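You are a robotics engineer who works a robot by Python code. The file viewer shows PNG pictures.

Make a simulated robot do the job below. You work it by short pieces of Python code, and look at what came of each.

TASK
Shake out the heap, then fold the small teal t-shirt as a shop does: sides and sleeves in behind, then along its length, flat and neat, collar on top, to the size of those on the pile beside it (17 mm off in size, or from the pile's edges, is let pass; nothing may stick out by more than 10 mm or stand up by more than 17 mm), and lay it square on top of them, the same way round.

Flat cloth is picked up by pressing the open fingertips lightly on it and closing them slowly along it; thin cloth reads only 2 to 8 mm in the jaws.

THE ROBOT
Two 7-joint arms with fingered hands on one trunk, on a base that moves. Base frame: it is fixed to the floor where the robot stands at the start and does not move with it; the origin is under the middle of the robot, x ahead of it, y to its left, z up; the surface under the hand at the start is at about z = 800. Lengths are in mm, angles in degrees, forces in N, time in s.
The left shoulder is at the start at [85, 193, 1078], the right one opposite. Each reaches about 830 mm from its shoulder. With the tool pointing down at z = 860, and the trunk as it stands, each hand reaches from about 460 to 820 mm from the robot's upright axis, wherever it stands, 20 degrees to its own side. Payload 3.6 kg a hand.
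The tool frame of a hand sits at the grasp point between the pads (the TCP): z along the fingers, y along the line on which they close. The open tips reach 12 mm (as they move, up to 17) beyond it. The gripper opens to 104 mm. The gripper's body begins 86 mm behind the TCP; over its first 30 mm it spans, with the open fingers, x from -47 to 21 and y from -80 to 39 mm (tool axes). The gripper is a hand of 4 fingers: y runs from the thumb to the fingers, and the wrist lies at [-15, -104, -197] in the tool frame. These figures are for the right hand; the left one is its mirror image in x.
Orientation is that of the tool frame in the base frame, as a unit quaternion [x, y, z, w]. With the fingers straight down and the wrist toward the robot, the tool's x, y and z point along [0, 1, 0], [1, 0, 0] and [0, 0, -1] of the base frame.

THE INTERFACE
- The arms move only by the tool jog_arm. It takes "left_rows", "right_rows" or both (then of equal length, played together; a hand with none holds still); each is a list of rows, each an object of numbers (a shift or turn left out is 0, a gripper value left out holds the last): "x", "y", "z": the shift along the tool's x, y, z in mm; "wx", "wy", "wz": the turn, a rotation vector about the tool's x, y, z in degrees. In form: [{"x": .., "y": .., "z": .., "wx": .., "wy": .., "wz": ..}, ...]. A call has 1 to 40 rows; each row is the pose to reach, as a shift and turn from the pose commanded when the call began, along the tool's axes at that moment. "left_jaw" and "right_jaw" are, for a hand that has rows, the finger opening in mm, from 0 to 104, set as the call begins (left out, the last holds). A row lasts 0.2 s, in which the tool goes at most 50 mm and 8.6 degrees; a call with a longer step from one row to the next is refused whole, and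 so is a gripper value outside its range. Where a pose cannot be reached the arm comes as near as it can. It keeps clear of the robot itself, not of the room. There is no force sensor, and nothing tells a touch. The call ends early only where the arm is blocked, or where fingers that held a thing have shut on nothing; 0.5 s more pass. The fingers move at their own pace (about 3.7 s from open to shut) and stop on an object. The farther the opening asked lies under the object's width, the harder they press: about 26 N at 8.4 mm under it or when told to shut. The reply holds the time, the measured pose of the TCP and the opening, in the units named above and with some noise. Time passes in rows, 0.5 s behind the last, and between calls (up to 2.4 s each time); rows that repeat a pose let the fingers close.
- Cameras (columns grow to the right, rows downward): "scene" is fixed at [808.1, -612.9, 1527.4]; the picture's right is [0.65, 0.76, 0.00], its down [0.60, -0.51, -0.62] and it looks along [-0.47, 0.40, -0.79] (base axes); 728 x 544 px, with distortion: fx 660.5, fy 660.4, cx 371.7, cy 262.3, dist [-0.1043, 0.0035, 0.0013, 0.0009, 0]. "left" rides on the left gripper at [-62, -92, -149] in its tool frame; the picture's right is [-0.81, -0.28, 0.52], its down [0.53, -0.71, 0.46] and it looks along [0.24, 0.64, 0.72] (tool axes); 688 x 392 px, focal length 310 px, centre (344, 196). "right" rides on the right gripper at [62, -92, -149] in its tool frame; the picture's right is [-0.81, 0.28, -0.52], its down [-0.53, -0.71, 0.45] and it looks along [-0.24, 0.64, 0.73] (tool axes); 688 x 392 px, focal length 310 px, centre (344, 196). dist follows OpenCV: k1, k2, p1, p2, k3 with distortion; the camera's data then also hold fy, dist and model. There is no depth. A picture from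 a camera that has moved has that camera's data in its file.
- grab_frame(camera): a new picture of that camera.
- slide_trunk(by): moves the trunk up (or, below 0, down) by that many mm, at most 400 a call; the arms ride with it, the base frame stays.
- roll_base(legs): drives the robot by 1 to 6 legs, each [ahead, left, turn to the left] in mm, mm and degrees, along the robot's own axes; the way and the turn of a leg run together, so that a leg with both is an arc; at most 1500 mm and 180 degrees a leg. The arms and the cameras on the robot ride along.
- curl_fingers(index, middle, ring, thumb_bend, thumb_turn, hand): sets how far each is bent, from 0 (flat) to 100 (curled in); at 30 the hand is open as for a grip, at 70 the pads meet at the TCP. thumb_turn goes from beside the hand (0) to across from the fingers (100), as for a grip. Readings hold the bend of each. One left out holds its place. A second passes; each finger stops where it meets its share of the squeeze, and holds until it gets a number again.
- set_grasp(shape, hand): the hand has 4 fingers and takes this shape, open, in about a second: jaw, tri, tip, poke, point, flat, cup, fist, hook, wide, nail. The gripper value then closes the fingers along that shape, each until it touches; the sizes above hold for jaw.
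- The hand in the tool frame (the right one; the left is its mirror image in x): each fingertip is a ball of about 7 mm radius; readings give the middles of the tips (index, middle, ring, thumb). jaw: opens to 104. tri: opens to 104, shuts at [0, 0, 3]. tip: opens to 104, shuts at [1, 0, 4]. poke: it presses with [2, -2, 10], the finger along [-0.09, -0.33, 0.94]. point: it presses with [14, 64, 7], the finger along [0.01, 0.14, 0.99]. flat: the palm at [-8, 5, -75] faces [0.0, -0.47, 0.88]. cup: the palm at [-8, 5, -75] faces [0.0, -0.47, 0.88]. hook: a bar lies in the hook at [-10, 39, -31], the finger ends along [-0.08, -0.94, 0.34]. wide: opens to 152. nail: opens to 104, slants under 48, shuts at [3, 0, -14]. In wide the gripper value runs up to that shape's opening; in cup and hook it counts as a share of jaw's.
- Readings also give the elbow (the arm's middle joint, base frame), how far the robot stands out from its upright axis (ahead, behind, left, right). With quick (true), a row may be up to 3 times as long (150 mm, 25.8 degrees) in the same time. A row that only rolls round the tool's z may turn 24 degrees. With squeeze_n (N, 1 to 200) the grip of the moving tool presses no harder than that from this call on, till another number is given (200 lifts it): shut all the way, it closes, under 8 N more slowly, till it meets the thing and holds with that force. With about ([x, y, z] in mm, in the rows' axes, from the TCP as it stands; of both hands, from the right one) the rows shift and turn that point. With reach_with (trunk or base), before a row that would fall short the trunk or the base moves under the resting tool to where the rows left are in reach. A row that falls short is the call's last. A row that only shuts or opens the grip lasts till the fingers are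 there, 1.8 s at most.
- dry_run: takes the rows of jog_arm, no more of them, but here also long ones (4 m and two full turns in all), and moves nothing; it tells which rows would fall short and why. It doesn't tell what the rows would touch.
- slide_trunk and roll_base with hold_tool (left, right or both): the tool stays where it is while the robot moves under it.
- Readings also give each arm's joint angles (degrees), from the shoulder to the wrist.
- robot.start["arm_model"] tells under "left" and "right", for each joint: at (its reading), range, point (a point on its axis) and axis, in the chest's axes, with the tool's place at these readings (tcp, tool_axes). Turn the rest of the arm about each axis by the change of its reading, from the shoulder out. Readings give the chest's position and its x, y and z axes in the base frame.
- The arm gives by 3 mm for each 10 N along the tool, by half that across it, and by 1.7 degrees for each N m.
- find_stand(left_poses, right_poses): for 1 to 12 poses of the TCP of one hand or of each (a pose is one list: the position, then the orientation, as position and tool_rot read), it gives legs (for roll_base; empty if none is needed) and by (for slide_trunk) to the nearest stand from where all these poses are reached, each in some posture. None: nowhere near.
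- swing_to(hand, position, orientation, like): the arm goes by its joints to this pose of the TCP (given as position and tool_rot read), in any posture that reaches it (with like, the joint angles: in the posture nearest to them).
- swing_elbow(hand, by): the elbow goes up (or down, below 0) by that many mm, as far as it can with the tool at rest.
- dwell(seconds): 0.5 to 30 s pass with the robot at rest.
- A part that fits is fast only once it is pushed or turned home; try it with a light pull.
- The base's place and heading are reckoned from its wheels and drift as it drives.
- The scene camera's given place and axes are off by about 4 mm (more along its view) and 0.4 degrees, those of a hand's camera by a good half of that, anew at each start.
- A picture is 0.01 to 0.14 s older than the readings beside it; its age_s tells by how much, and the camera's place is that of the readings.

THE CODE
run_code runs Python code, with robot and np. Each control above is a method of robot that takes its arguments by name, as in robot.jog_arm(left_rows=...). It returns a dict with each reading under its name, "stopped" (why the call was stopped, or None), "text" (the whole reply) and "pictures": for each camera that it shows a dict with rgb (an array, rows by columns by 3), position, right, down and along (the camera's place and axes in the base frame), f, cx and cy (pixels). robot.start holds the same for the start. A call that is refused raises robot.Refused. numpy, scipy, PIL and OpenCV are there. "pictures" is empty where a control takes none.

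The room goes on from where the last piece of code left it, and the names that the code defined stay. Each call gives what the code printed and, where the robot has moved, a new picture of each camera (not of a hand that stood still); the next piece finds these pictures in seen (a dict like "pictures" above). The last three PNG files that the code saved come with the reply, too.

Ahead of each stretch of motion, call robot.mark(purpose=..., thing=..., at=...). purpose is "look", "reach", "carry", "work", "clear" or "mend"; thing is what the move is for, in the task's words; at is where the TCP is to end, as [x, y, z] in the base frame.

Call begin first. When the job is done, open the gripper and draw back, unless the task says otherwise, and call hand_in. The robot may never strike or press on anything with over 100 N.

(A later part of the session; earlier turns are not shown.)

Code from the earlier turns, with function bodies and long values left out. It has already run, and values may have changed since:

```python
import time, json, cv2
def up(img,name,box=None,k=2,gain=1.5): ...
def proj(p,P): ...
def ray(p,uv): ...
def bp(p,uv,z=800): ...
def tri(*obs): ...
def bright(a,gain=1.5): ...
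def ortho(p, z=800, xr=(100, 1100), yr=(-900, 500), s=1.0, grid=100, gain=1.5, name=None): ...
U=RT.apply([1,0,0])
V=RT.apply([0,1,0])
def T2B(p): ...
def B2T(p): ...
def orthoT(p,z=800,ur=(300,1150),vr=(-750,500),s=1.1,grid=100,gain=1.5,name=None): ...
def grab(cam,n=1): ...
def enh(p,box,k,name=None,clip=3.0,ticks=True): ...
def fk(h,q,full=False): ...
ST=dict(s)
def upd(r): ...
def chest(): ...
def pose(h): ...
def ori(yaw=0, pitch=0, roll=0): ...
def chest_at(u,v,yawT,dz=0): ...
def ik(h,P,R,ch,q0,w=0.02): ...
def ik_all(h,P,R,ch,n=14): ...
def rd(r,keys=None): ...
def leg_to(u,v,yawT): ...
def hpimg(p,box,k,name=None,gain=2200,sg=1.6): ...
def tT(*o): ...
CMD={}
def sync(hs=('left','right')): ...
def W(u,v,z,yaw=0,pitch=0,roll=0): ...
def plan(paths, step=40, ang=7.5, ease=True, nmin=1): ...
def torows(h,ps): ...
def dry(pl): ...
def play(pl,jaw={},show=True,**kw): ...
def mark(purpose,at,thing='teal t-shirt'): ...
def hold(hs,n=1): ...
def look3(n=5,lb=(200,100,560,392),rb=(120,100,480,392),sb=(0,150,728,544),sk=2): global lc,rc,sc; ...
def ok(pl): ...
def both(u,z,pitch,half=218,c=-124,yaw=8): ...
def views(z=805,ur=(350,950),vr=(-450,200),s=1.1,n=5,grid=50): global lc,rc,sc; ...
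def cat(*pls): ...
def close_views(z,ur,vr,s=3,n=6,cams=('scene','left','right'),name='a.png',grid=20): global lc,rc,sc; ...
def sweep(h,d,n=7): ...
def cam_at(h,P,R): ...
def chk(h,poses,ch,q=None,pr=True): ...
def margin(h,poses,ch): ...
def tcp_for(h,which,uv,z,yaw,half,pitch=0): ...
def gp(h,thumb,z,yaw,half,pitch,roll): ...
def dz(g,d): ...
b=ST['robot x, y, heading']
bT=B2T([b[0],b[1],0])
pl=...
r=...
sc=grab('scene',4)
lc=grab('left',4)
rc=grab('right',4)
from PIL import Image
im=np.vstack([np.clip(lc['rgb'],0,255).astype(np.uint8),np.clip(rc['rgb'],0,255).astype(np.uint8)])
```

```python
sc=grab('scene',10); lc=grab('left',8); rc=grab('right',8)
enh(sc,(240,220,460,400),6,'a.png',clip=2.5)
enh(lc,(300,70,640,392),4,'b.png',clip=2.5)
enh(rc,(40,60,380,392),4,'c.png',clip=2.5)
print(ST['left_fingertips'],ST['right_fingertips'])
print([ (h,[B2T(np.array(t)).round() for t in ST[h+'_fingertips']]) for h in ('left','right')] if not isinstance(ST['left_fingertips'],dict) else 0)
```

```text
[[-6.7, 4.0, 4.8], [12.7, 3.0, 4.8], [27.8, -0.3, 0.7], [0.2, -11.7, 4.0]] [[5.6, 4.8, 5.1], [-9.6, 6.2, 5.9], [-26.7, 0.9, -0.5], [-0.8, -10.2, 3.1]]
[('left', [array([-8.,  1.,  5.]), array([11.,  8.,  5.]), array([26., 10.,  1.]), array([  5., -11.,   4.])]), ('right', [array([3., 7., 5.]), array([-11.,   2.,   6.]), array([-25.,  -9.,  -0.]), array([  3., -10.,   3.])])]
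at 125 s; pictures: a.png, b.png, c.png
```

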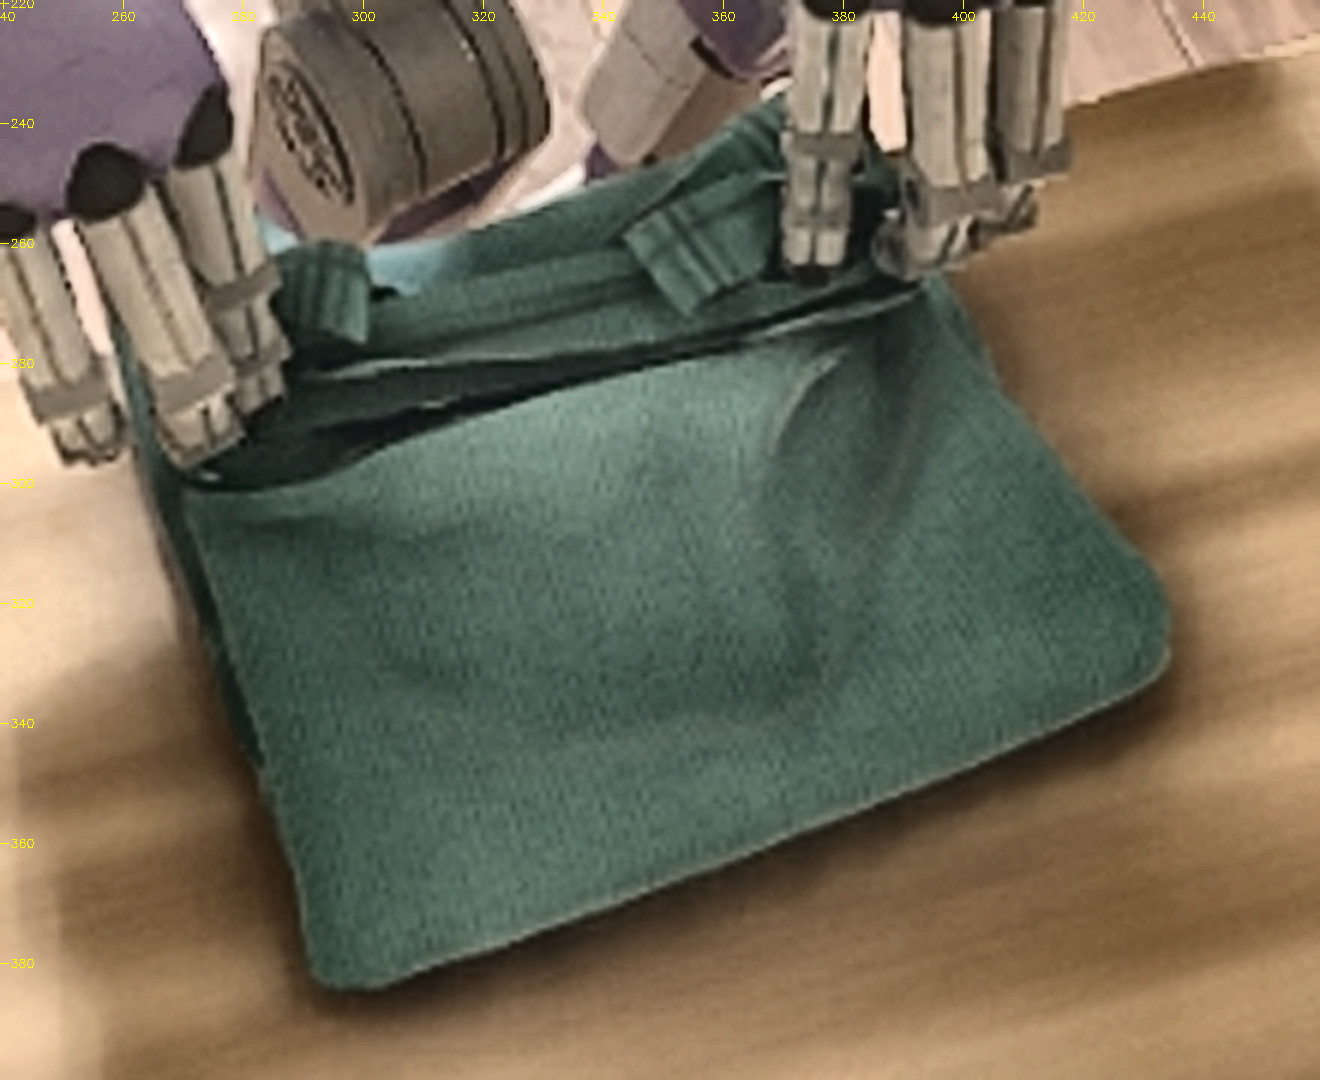

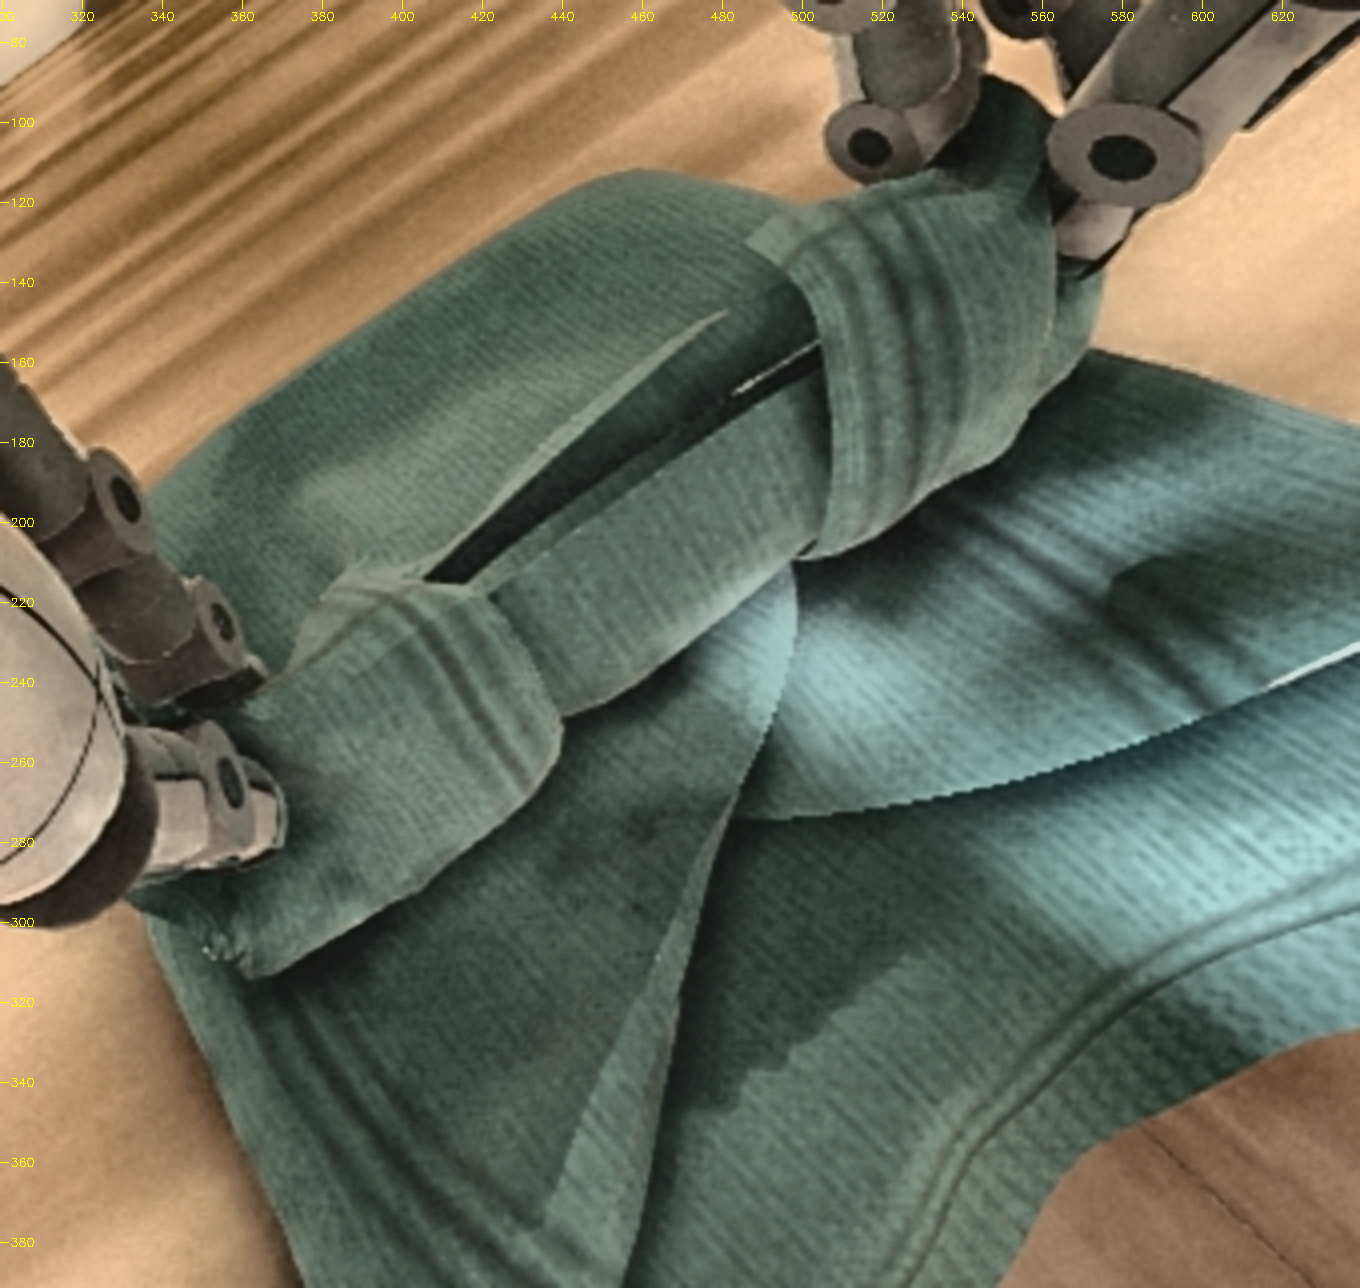

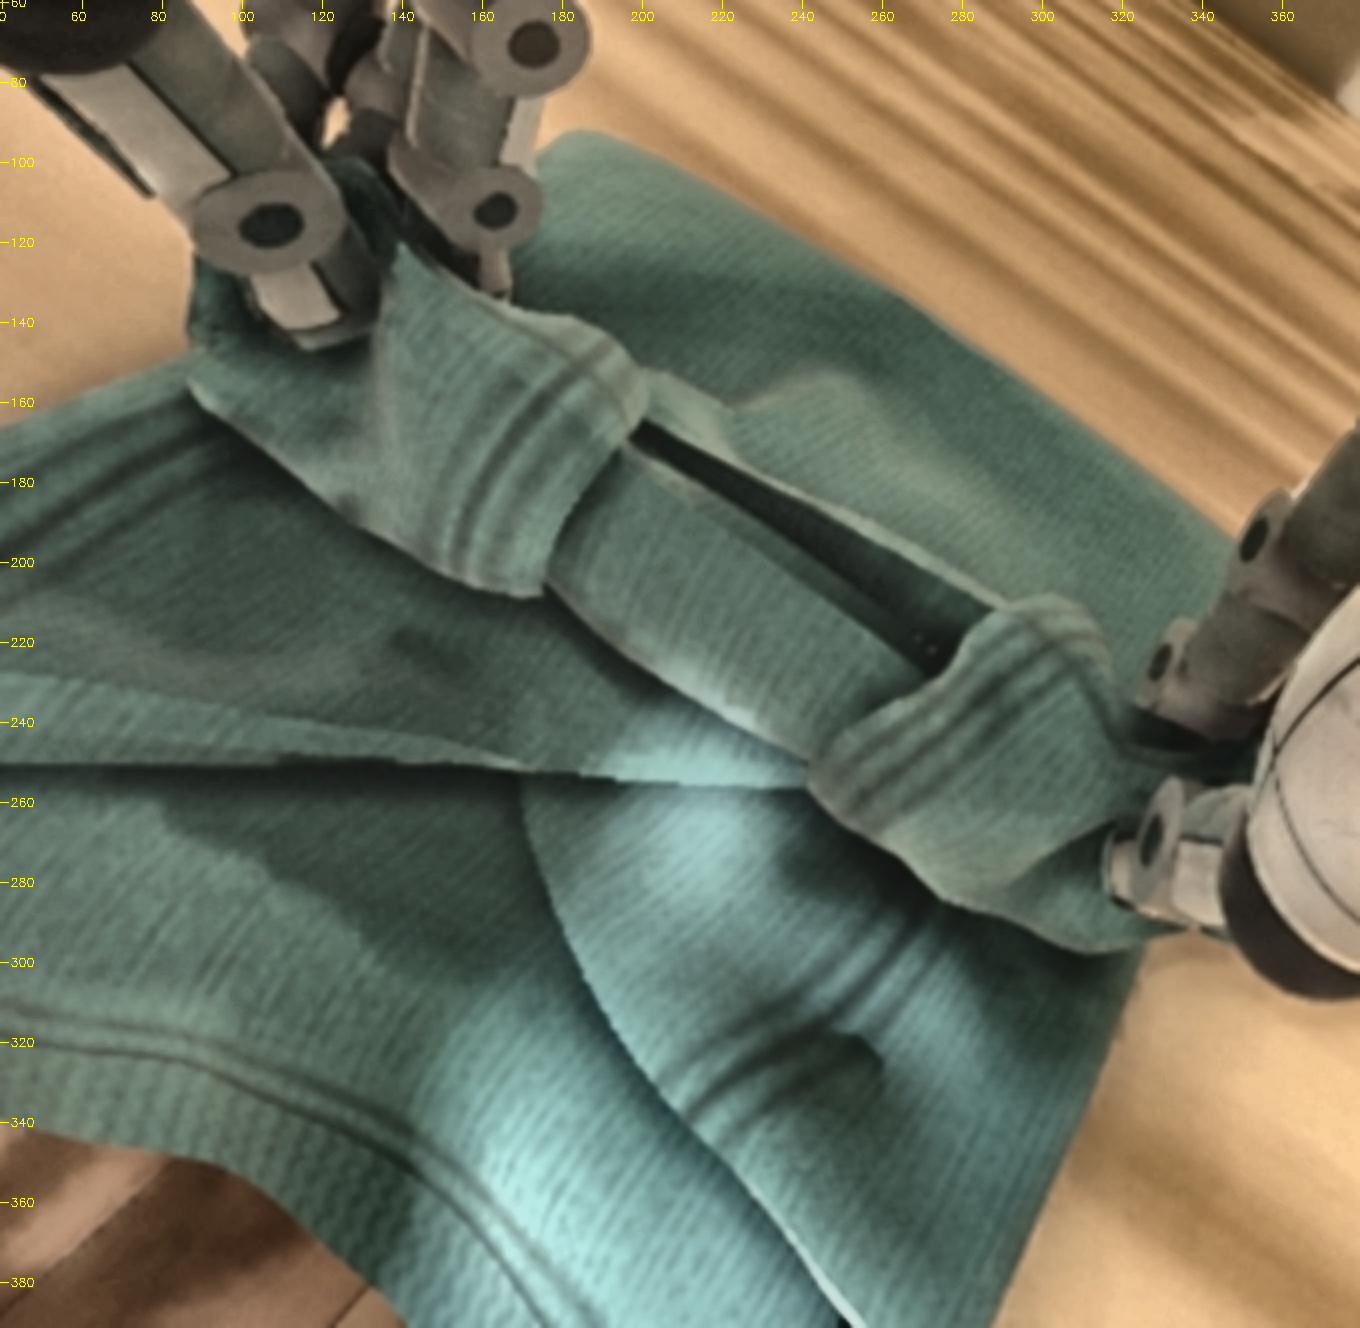

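```python
print('sleeve cross',tT((lc,(483,273)),(rc,(170,252))))
print('J L',tT((lc,(440,248)),(rc,(176,205))))
print('J R',tT((lc,(498,209)),(rc,(242,251))))
print('dimple',tT((lc,(578,217)),(rc,(235,320))))
def sweepstereo(ps,ur,vr,zs,s=1.5,win=15,sig=4):
    us=np.arange(ur[1],ur[0],-1/s); vs=np.arange(vr[1],vr[0],-1/s)
    A,B=np.meshgrid(us,vs,indexing='ij'); C=[]
    G=[p['rgb'].astype(np.float32).mean(2) for p in ps]
    for z in zs:
        Pw=A[...,None]*U+B[...,None]*V+np.array([0,0,z]); I=[]
        for p,g in zip(ps,G):
            uv=proj(p,Pw).astype(np.float32)
            a=np.log(cv2.remap(g,uv[...,0],uv[...,1],cv2.INTER_LINEAR,borderValue=30)+3)
            a=cv2.GaussianBlur(a,(0,0),0.8)-cv2.GaussianBlur(a,(0,0),sig); I.append(a)
        f=lambda x: cv2.GaussianBlur(x,(0,0),win/2.5)
        C.append(f(I[0]*I[1])/np.sqrt(f(I[0]**2)*f(I[1]**2)+1e-12))
    C=np.array(C); return us,vs,np.array(zs)[C.argmax(0)],C.max(0)
def showz(us,vs,Z,Q,zr,name,q=0.4,k=3,grid=20):
    im=cv2.applyColorMap(np.clip((Z-zr[0])/(zr[1]-zr[0])*255,0,255).astype(np.uint8),cv2.COLORMAP_JET)[...,::-1].copy(); im[Q<q]=0
    im=cv2.resize(im,None,fx=k,fy=k,interpolation=cv2.INTER_NEAREST); s_=k/abs(us[1]-us[0])
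    for x in range(int(np.ceil(us[-1]/grid)*grid),int(us[0]),grid):
        for y in range(int(np.ceil(vs[-1]/grid)*grid),int(vs[0]),grid):
            i=np.argmin(abs(us-x)); j=np.argmin(abs(vs-y))
            if Q[i,j]>=q: cv2.putText(im,'%d'%Z[i,j],(j*k-12,i*k+4),0,0.4,(255,255,255),1)
        cv2.putText(im,str(x),(2,int((us[0]-x)*s_)+4),0,0.45,(255,255,0),1)
    for y in range(int(np.ceil(vs[-1]/grid)*grid),int(vs[0]),grid): cv2.putText(im,str(y),(int((vs[0]-y)*s_)-12,12),0,0.45,(255,255,0),1)
    Image.fromarray(im).save(name)
o=sweepstereo([lc,rc],(350,630),(-270,-10),np.arange(790,875,1.0))
showz(*o,(795,865),'a.png')
```

```text
sleeve cross (array([ 439.9, -133.3,  815.4]), array([0.4, 0.4]))
J L (array([ 452.1, -121.5,  837.4]), array([1.3, 1.3]))
J R (array([ 460. , -164.4,  827.2]), array([1.1, 1.1]))
dimple (array([ 425.6, -185.3,  826.4]), array([3.1, 3.1]))
at 125 s; pictures: a.png
```

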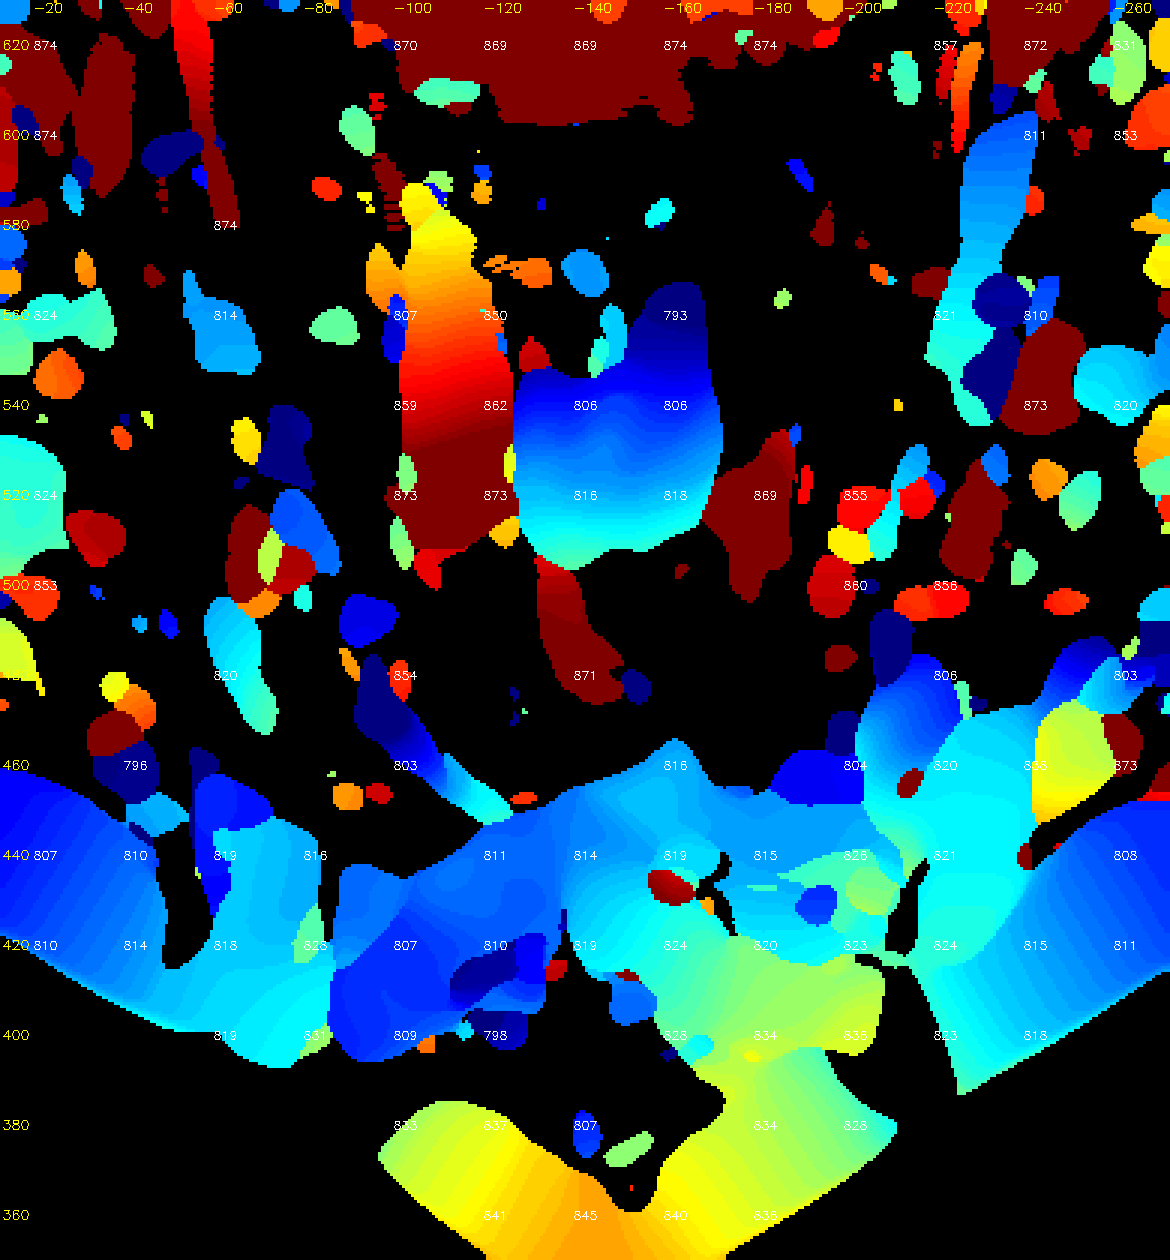

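```python
p1=plan({'left':[W(459,-73,853,-10,13,-5)],'right':[W(457,-216,854,10,13,5)]},step=3.2,ease=False)
p2=plan({'left':[W(440,-73,848,-10,6,-5),W(422,-73,845,-10,1,-5)],'right':[W(440,-216,850,10,6,5),W(424,-216,848,10,1,5)]},step=12,ease=False)
pl=cat(p1,p2)
if ok(pl):
    mark('work',pl['right'][-1][0])
    r=play(pl,jaw={'left':30,'right':30})
    sc=grab('scene',6); lc=grab('left',5); rc=grab('right',5)
    enh(sc,(220,200,460,400),5,'a.png',clip=2.0)
    Image.fromarray(np.hstack([enh(lc,(280,40,640,392),2,clip=2),enh(rc,(40,40,400,392),2,clip=2)])).save('b.png')
```

```text
dry 11 rows: every row is in reach
t 127.7 stopped None
left T [421.3 -73.1 845.5] ypr [-9.9  1.1 -4.9] open 31.5 q [122.   0. -95.  96.  52. -69.  77.] elb [ 227.  249. 1063.]
right T [ 422.8 -216.4  848.4] ypr [10.2  1.3  5.1] open 30.1 q [-22.  80.  51. 135.  56. -61.  54.] elb [ 136. -489. 1045.]
base T [-94.  -32.9] 19.0 chest [ -29.  -13. 1089.] [0.8288, -0.0488, -0.5574]
NOTE ["left joints allow a turn about the tool's z of: [120.0, -70.0]", "right joints allow a turn about the tool's z of: [110.0, -220.0]"]
at 128 s; pictures: scene, right, left, a.png, b.png
```

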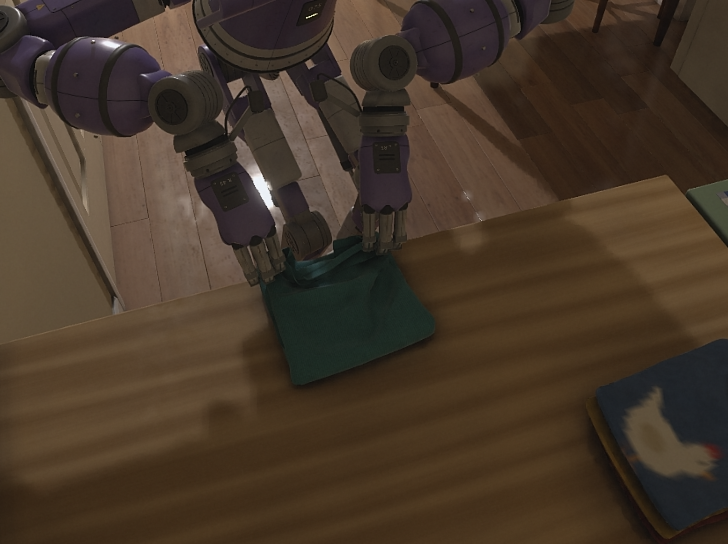

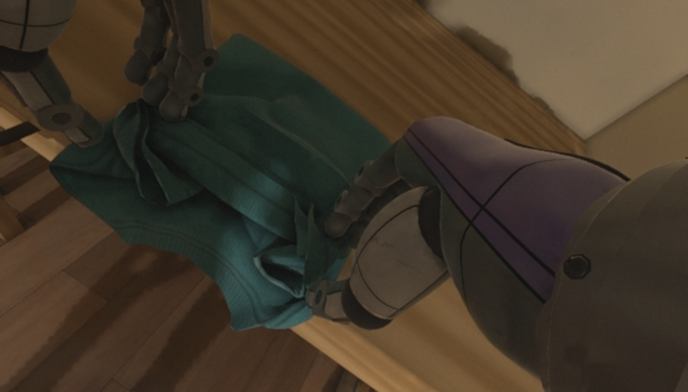

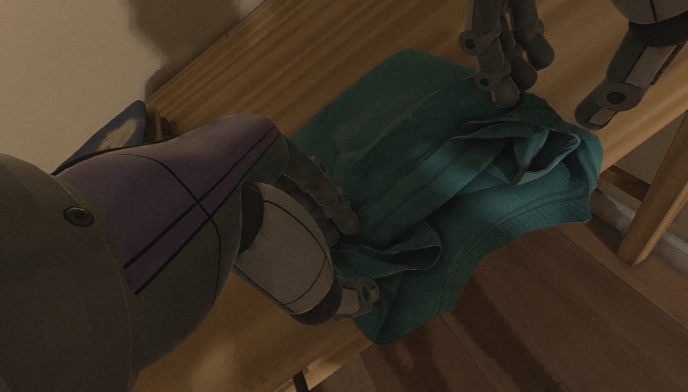

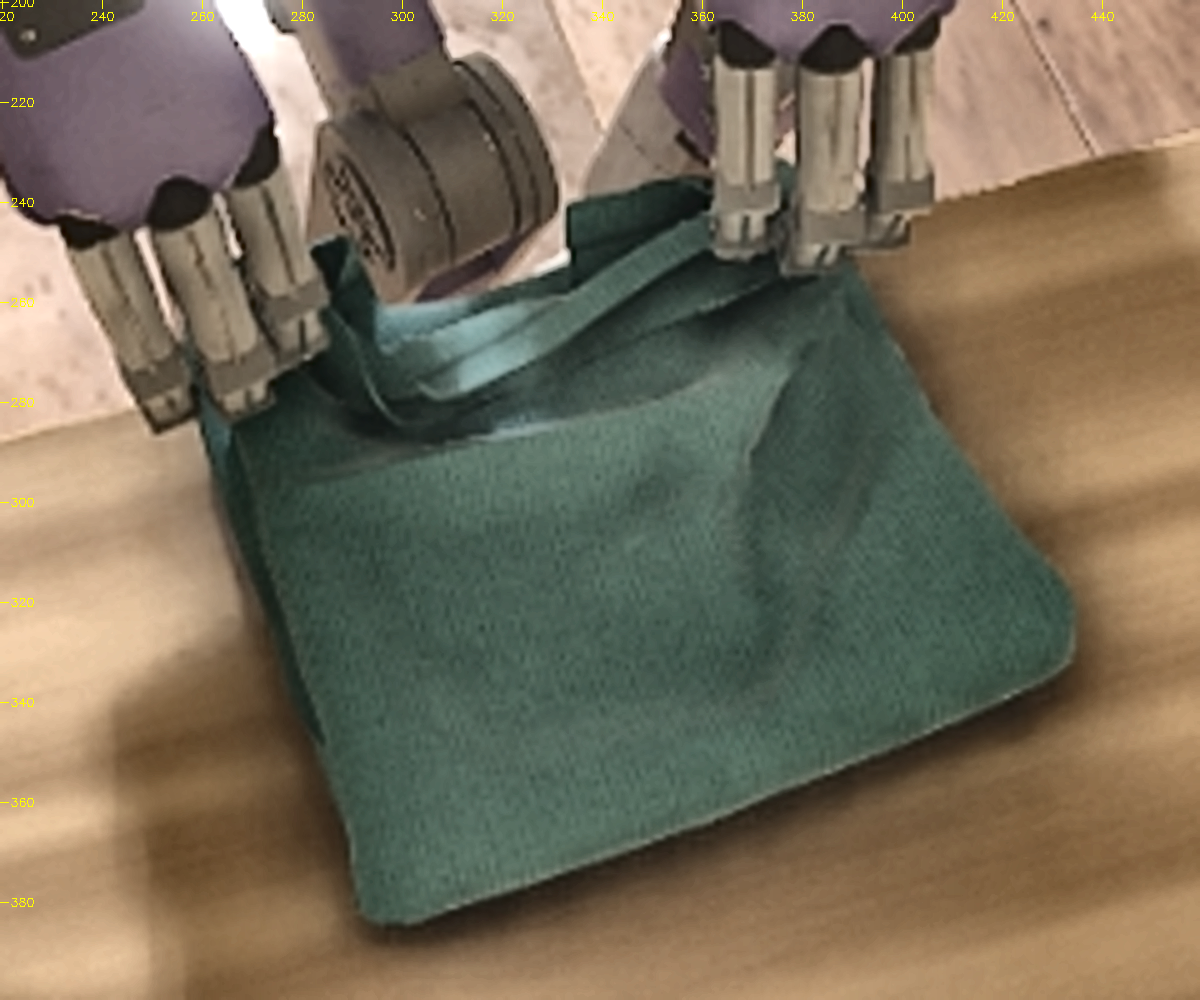

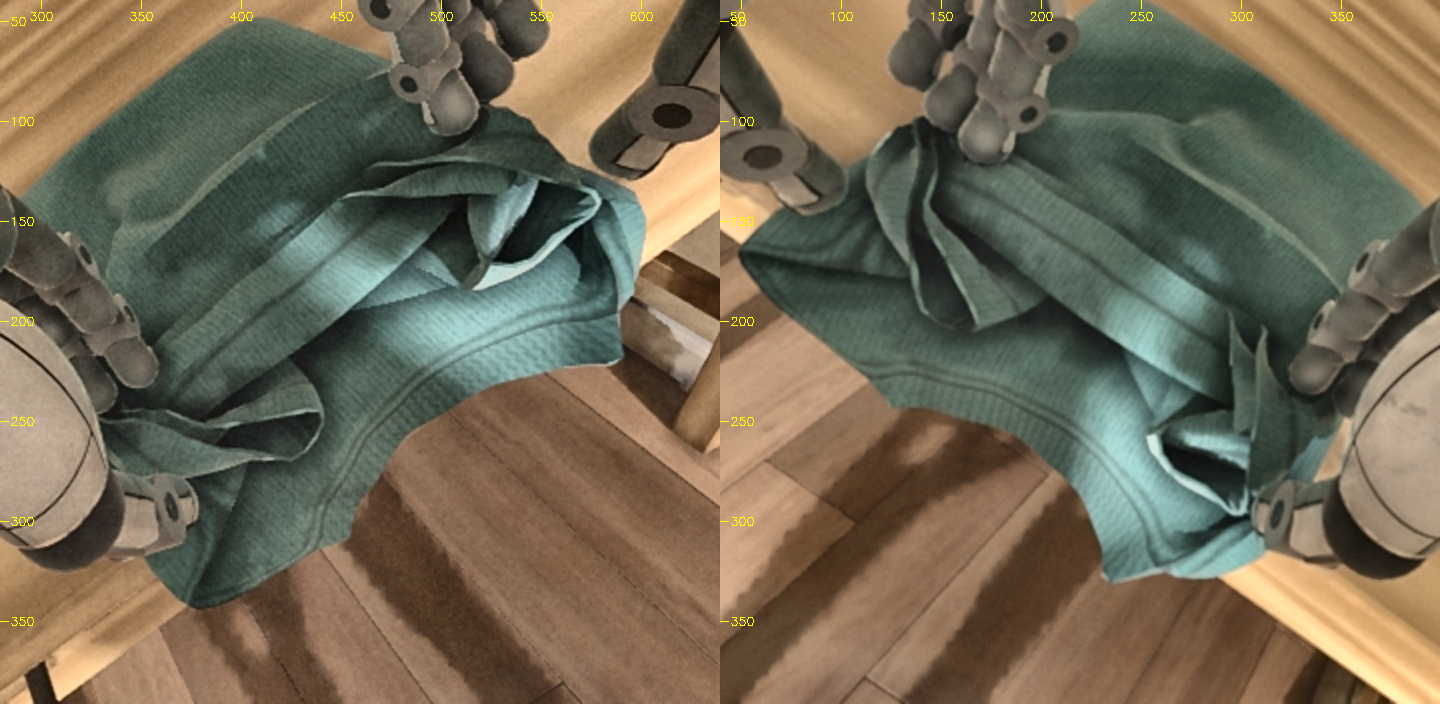

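```python
enh(lc,(310,60,630,360),4,'a.png',clip=2.5); enh(rc,(40,70,360,350),4,'b.png',clip=2.5)
print('Lflap',tT((lc,(438,246)),(rc,(163,203))))
print('Rflap',tT((lc,(517,183)),(rc,(253,255))))
print('hemR',tT((lc,(450,138)),(rc,(293,197))))
print('neckR',tT((lc,(590,220)),(rc,(234,330))))
print('neckL',tT((lc,(452,308)),(rc,(126,242))))
print('shL',tT((lc,(378,343)),(rc,(50,166))))
```

```text
Lflap (array([ 396.3, -118.8,  829.8]), array([2.4, 2.4]))
Rflap (array([ 401.4, -175.4,  828.7]), array([0.4, 0.4]))
hemR (array([ 451.3, -171.1,  832.9]), array([2.2, 2.2]))
neckR (array([ 370.1, -192.9,  804.8]), array([0.7, 0.7]))
neckL (array([ 383.1, -103.5,  774.7]), array([1.1, 1.1]))
shL (array([381.4, -56.8, 810.8]), array([0.3, 0.3]))
at 128 s; pictures: a.png, b.png
```

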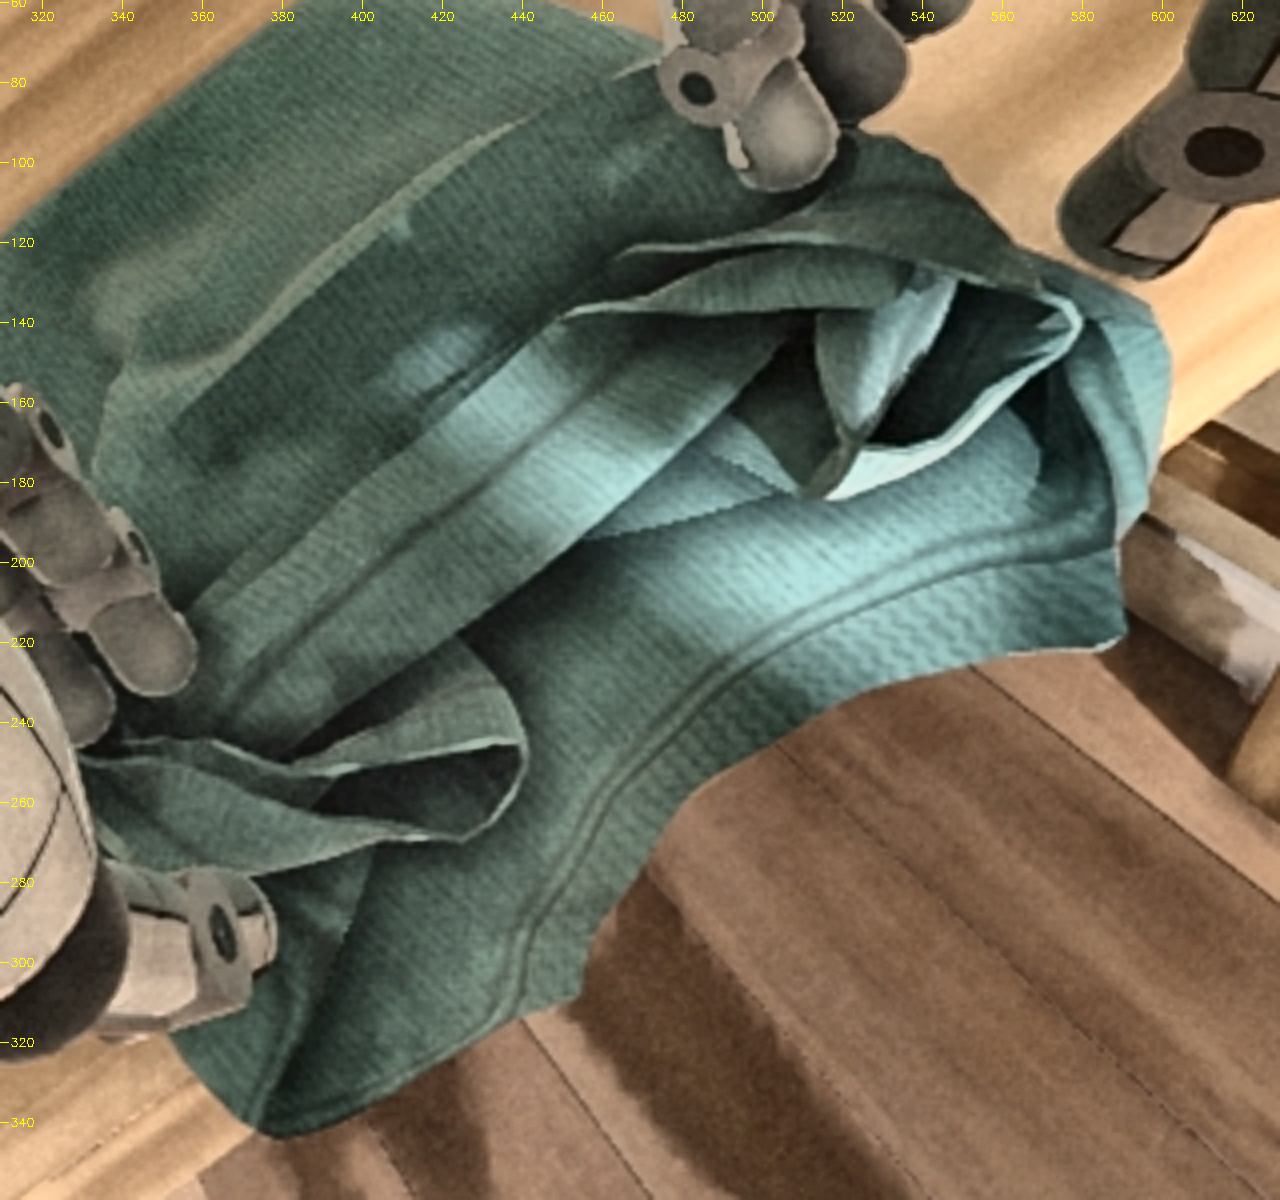

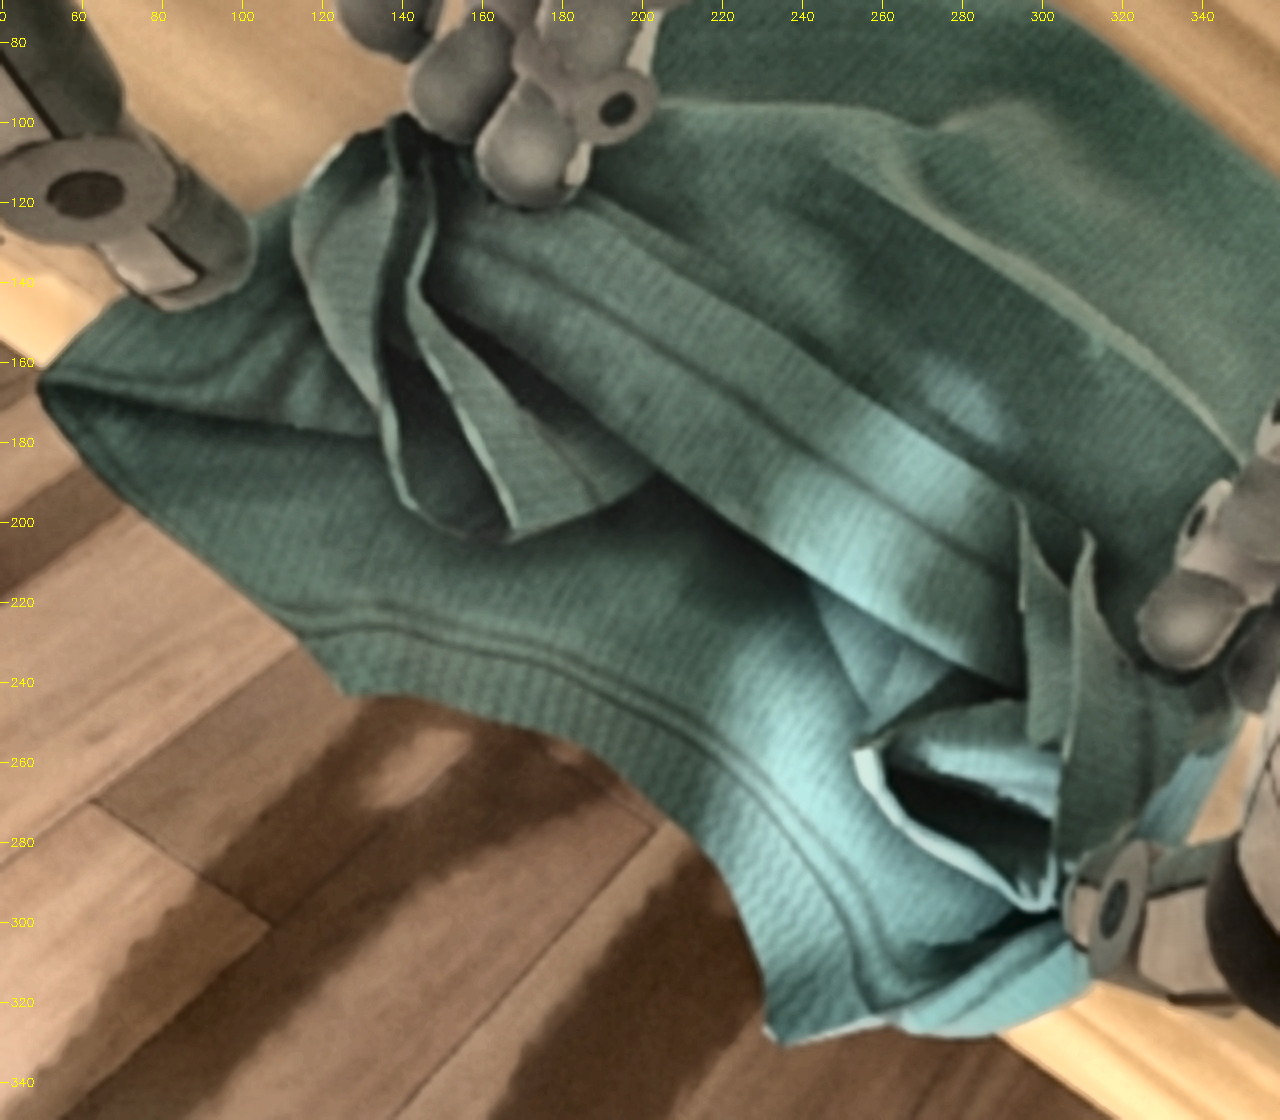

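```python
pl=plan({'left':[W(408,-73,835,-10,-3,-5),W(385,-73,832,-10,-7,-5),W(366,-72,834,-10,-10,-5),W(362,-68,872,-10,-10,-5)],
         'right':[W(410,-215,840,10,-3,5),W(390,-214,838,10,-7,5),W(374,-214,841,10,-10,5),W(370,-216,876,10,-10,5)]},step=14)
if ok(pl):
    mark('work',pl['right'][-1][0])
    r=play(pl)
    sc=grab('scene',6); lc=grab('left',5); rc=grab('right',5)
    enh(sc,(220,200,460,400),5,'a.png',clip=2.0)
    Image.fromarray(np.hstack([enh(lc,(250,0,610,320),2,clip=2),enh(rc,(80,0,440,320),2,clip=2)])).save('b.png')
```

```text
dry 9 rows: every row is in reach
t 130.0 stopped None
left T [361.3 -68.2 872.8] ypr [-9.9 -9.9 -4.9] open 31.5 q [125.   1. -90. 102.  66. -78.  76.] elb [ 226.  255. 1085.]
right T [ 369.2 -216.2  876.1] ypr [10.2 -9.8  5. ] open 30.1 q [-21.  80.  60. 139.  72. -76.  52.] elb [ 135. -490. 1049.]
base T [-94.  -32.9] 19.0 chest [ -29.  -13. 1090.] [0.8293, -0.0488, -0.5567]
NOTE ["left joints allow a turn about the tool's z of: [130.0, -60.0]", "right joints allow a turn about the tool's z of: [140.0, -220.0]"]
at 130 s; pictures: scene, right, left, a.png, b.png
```

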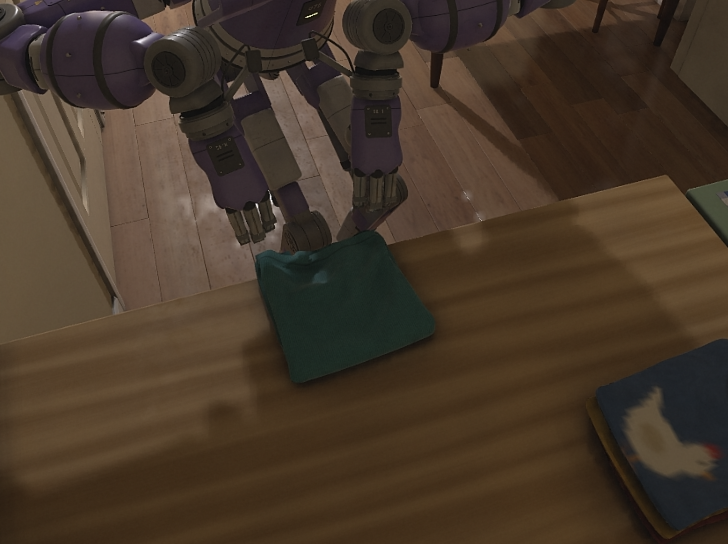

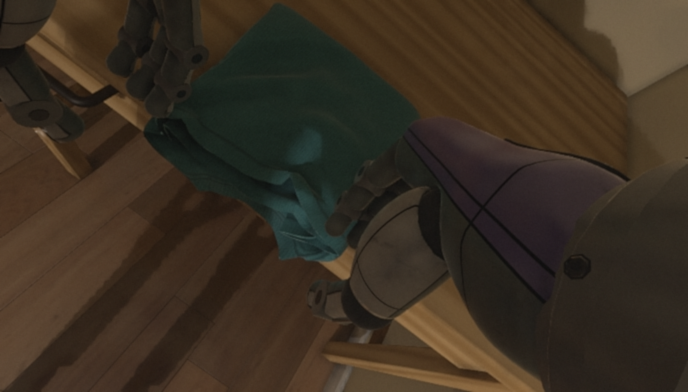

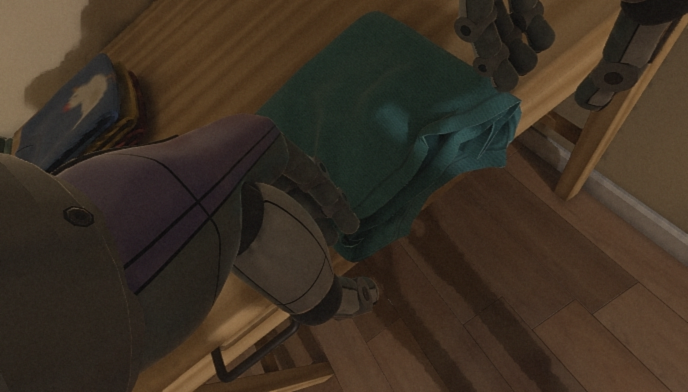

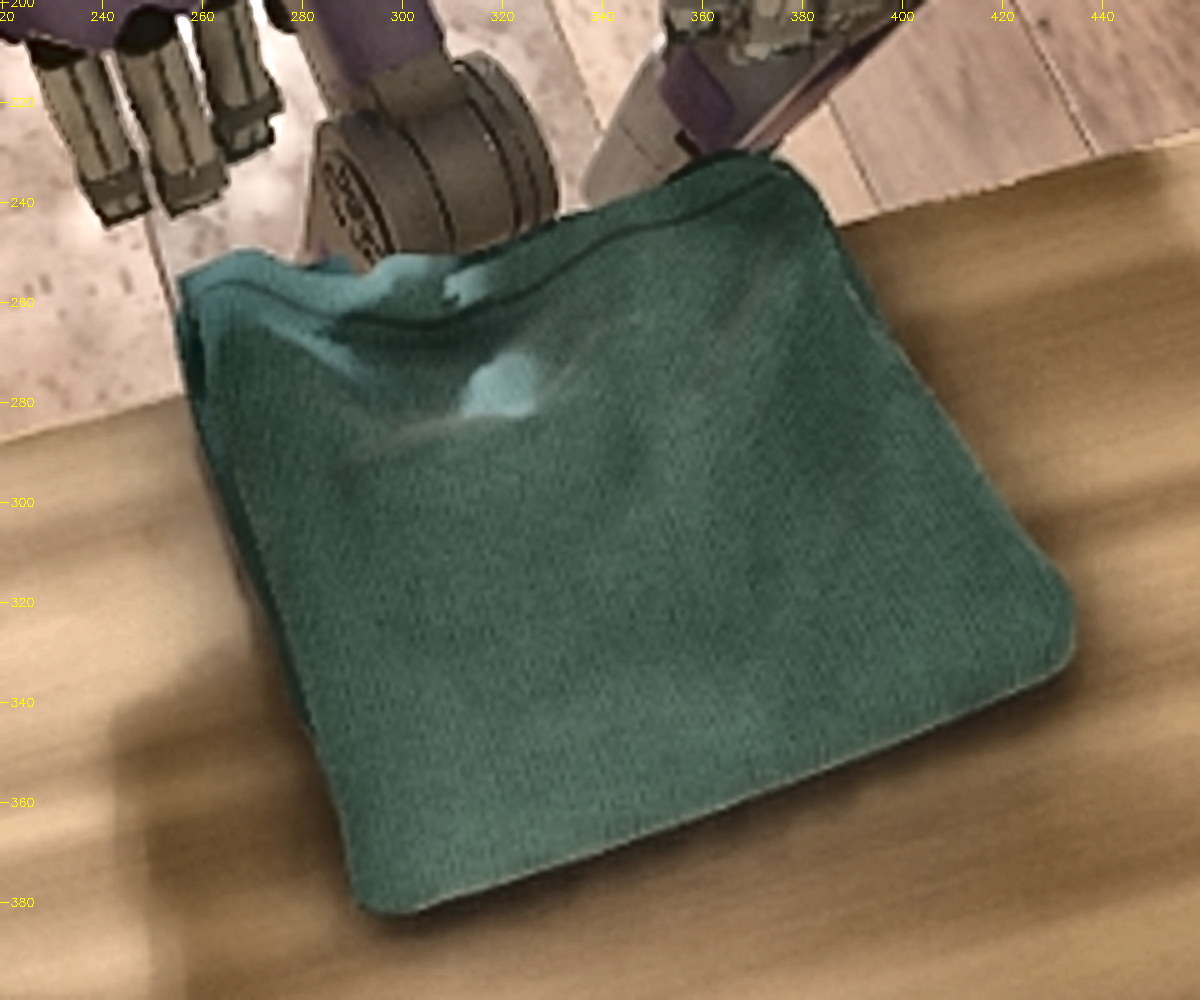

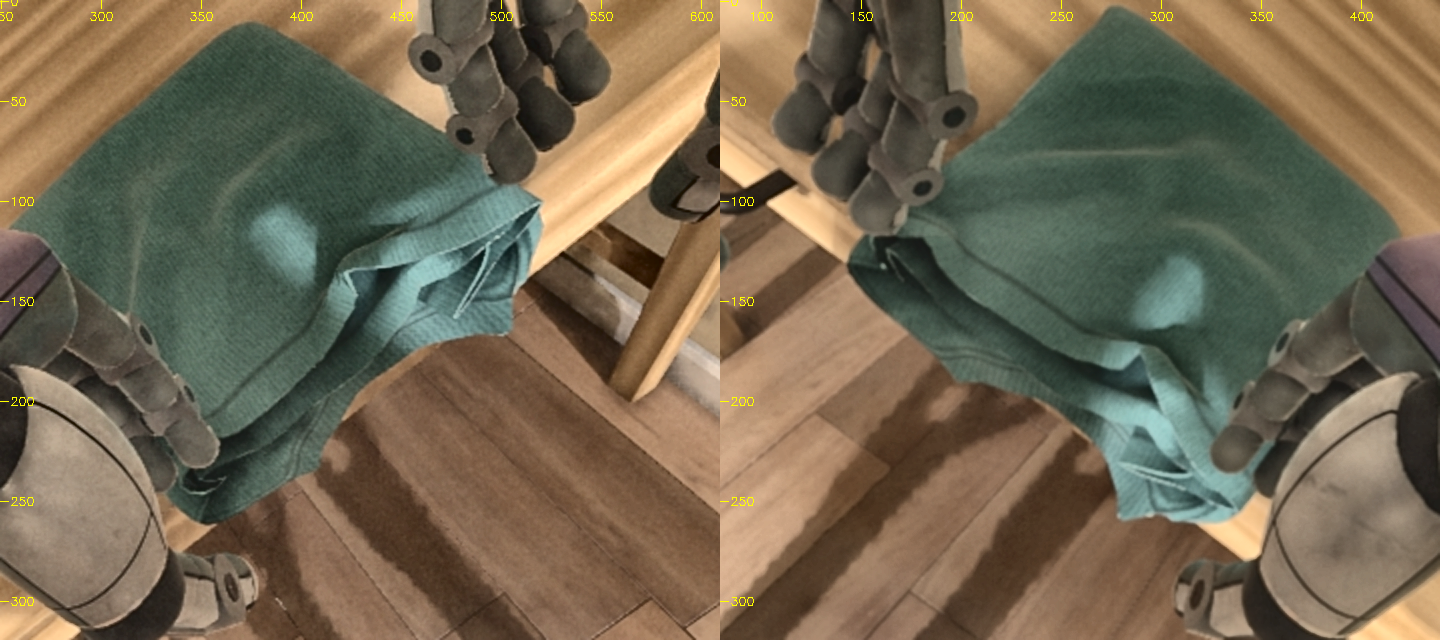

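```python
sc=grab('scene',8); lc=grab('left',8); rc=grab('right',8)
enh(lc,(310,70,540,280),6,'b.png',clip=2.5); enh(rc,(130,80,360,280),6,'c.png',clip=2.5)
Image.fromarray(np.hstack([orthoT(p,z=822,ur=(350,630),vr=(-270,-10),s=2.2,grid=20,gain=2.6) for p in (sc,lc,rc)])).save('a.png')
print('kink',tT((lc,(420,136)),(rc,(290,172))))
print('hemR corner',tT((lc,(519,101)),(rc,(338,254))))
print('hemL corner',tT((lc,(344,238)),(rc,(163,121))))
print('neckR',tT((lc,(505,166)),(rc,(279,259))))
print('neckL',tT((lc,(407,233)),(rc,(198,190))))
print('shL',tT((lc,(355,261)),(rc,(144,130))))
print('Rflap',tT((lc,(478,158)),(rc,(281,231))))
print('foldR',tT((lc,(375,12)),(sc,(296,380))))
print('foldL',tT((rc,(277,4)),(sc,(432,327))))
```

```text
kink (array([ 416.2, -157.1,  835.4]), array([0.4, 0.4]))
hemR corner (array([ 390.1, -223.6,  830.6]), array([1., 1.]))
hemL corner (array([391.4, -64. , 825.2]), array([1.8, 1.8]))
neckR (array([ 367.4, -191.8,  805.5]), array([0.8, 0.8]))
neckL (array([ 380.9, -103.9,  778.9]), array([1.6, 1.6]))
shL (array([376.3, -59.9, 820. ]), array([1.1, 1.1]))
Rflap (array([ 381.8, -179.7,  815.8]), array([0.3, 0.3]))
foldR (array([ 590.6, -226.5,  814.7]), array([1., 1.]))
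foldL (array([570.3, -38. , 819. ]), array([6.6, 6.6]))
at 130 s; pictures: b.png, c.png, a.png
```

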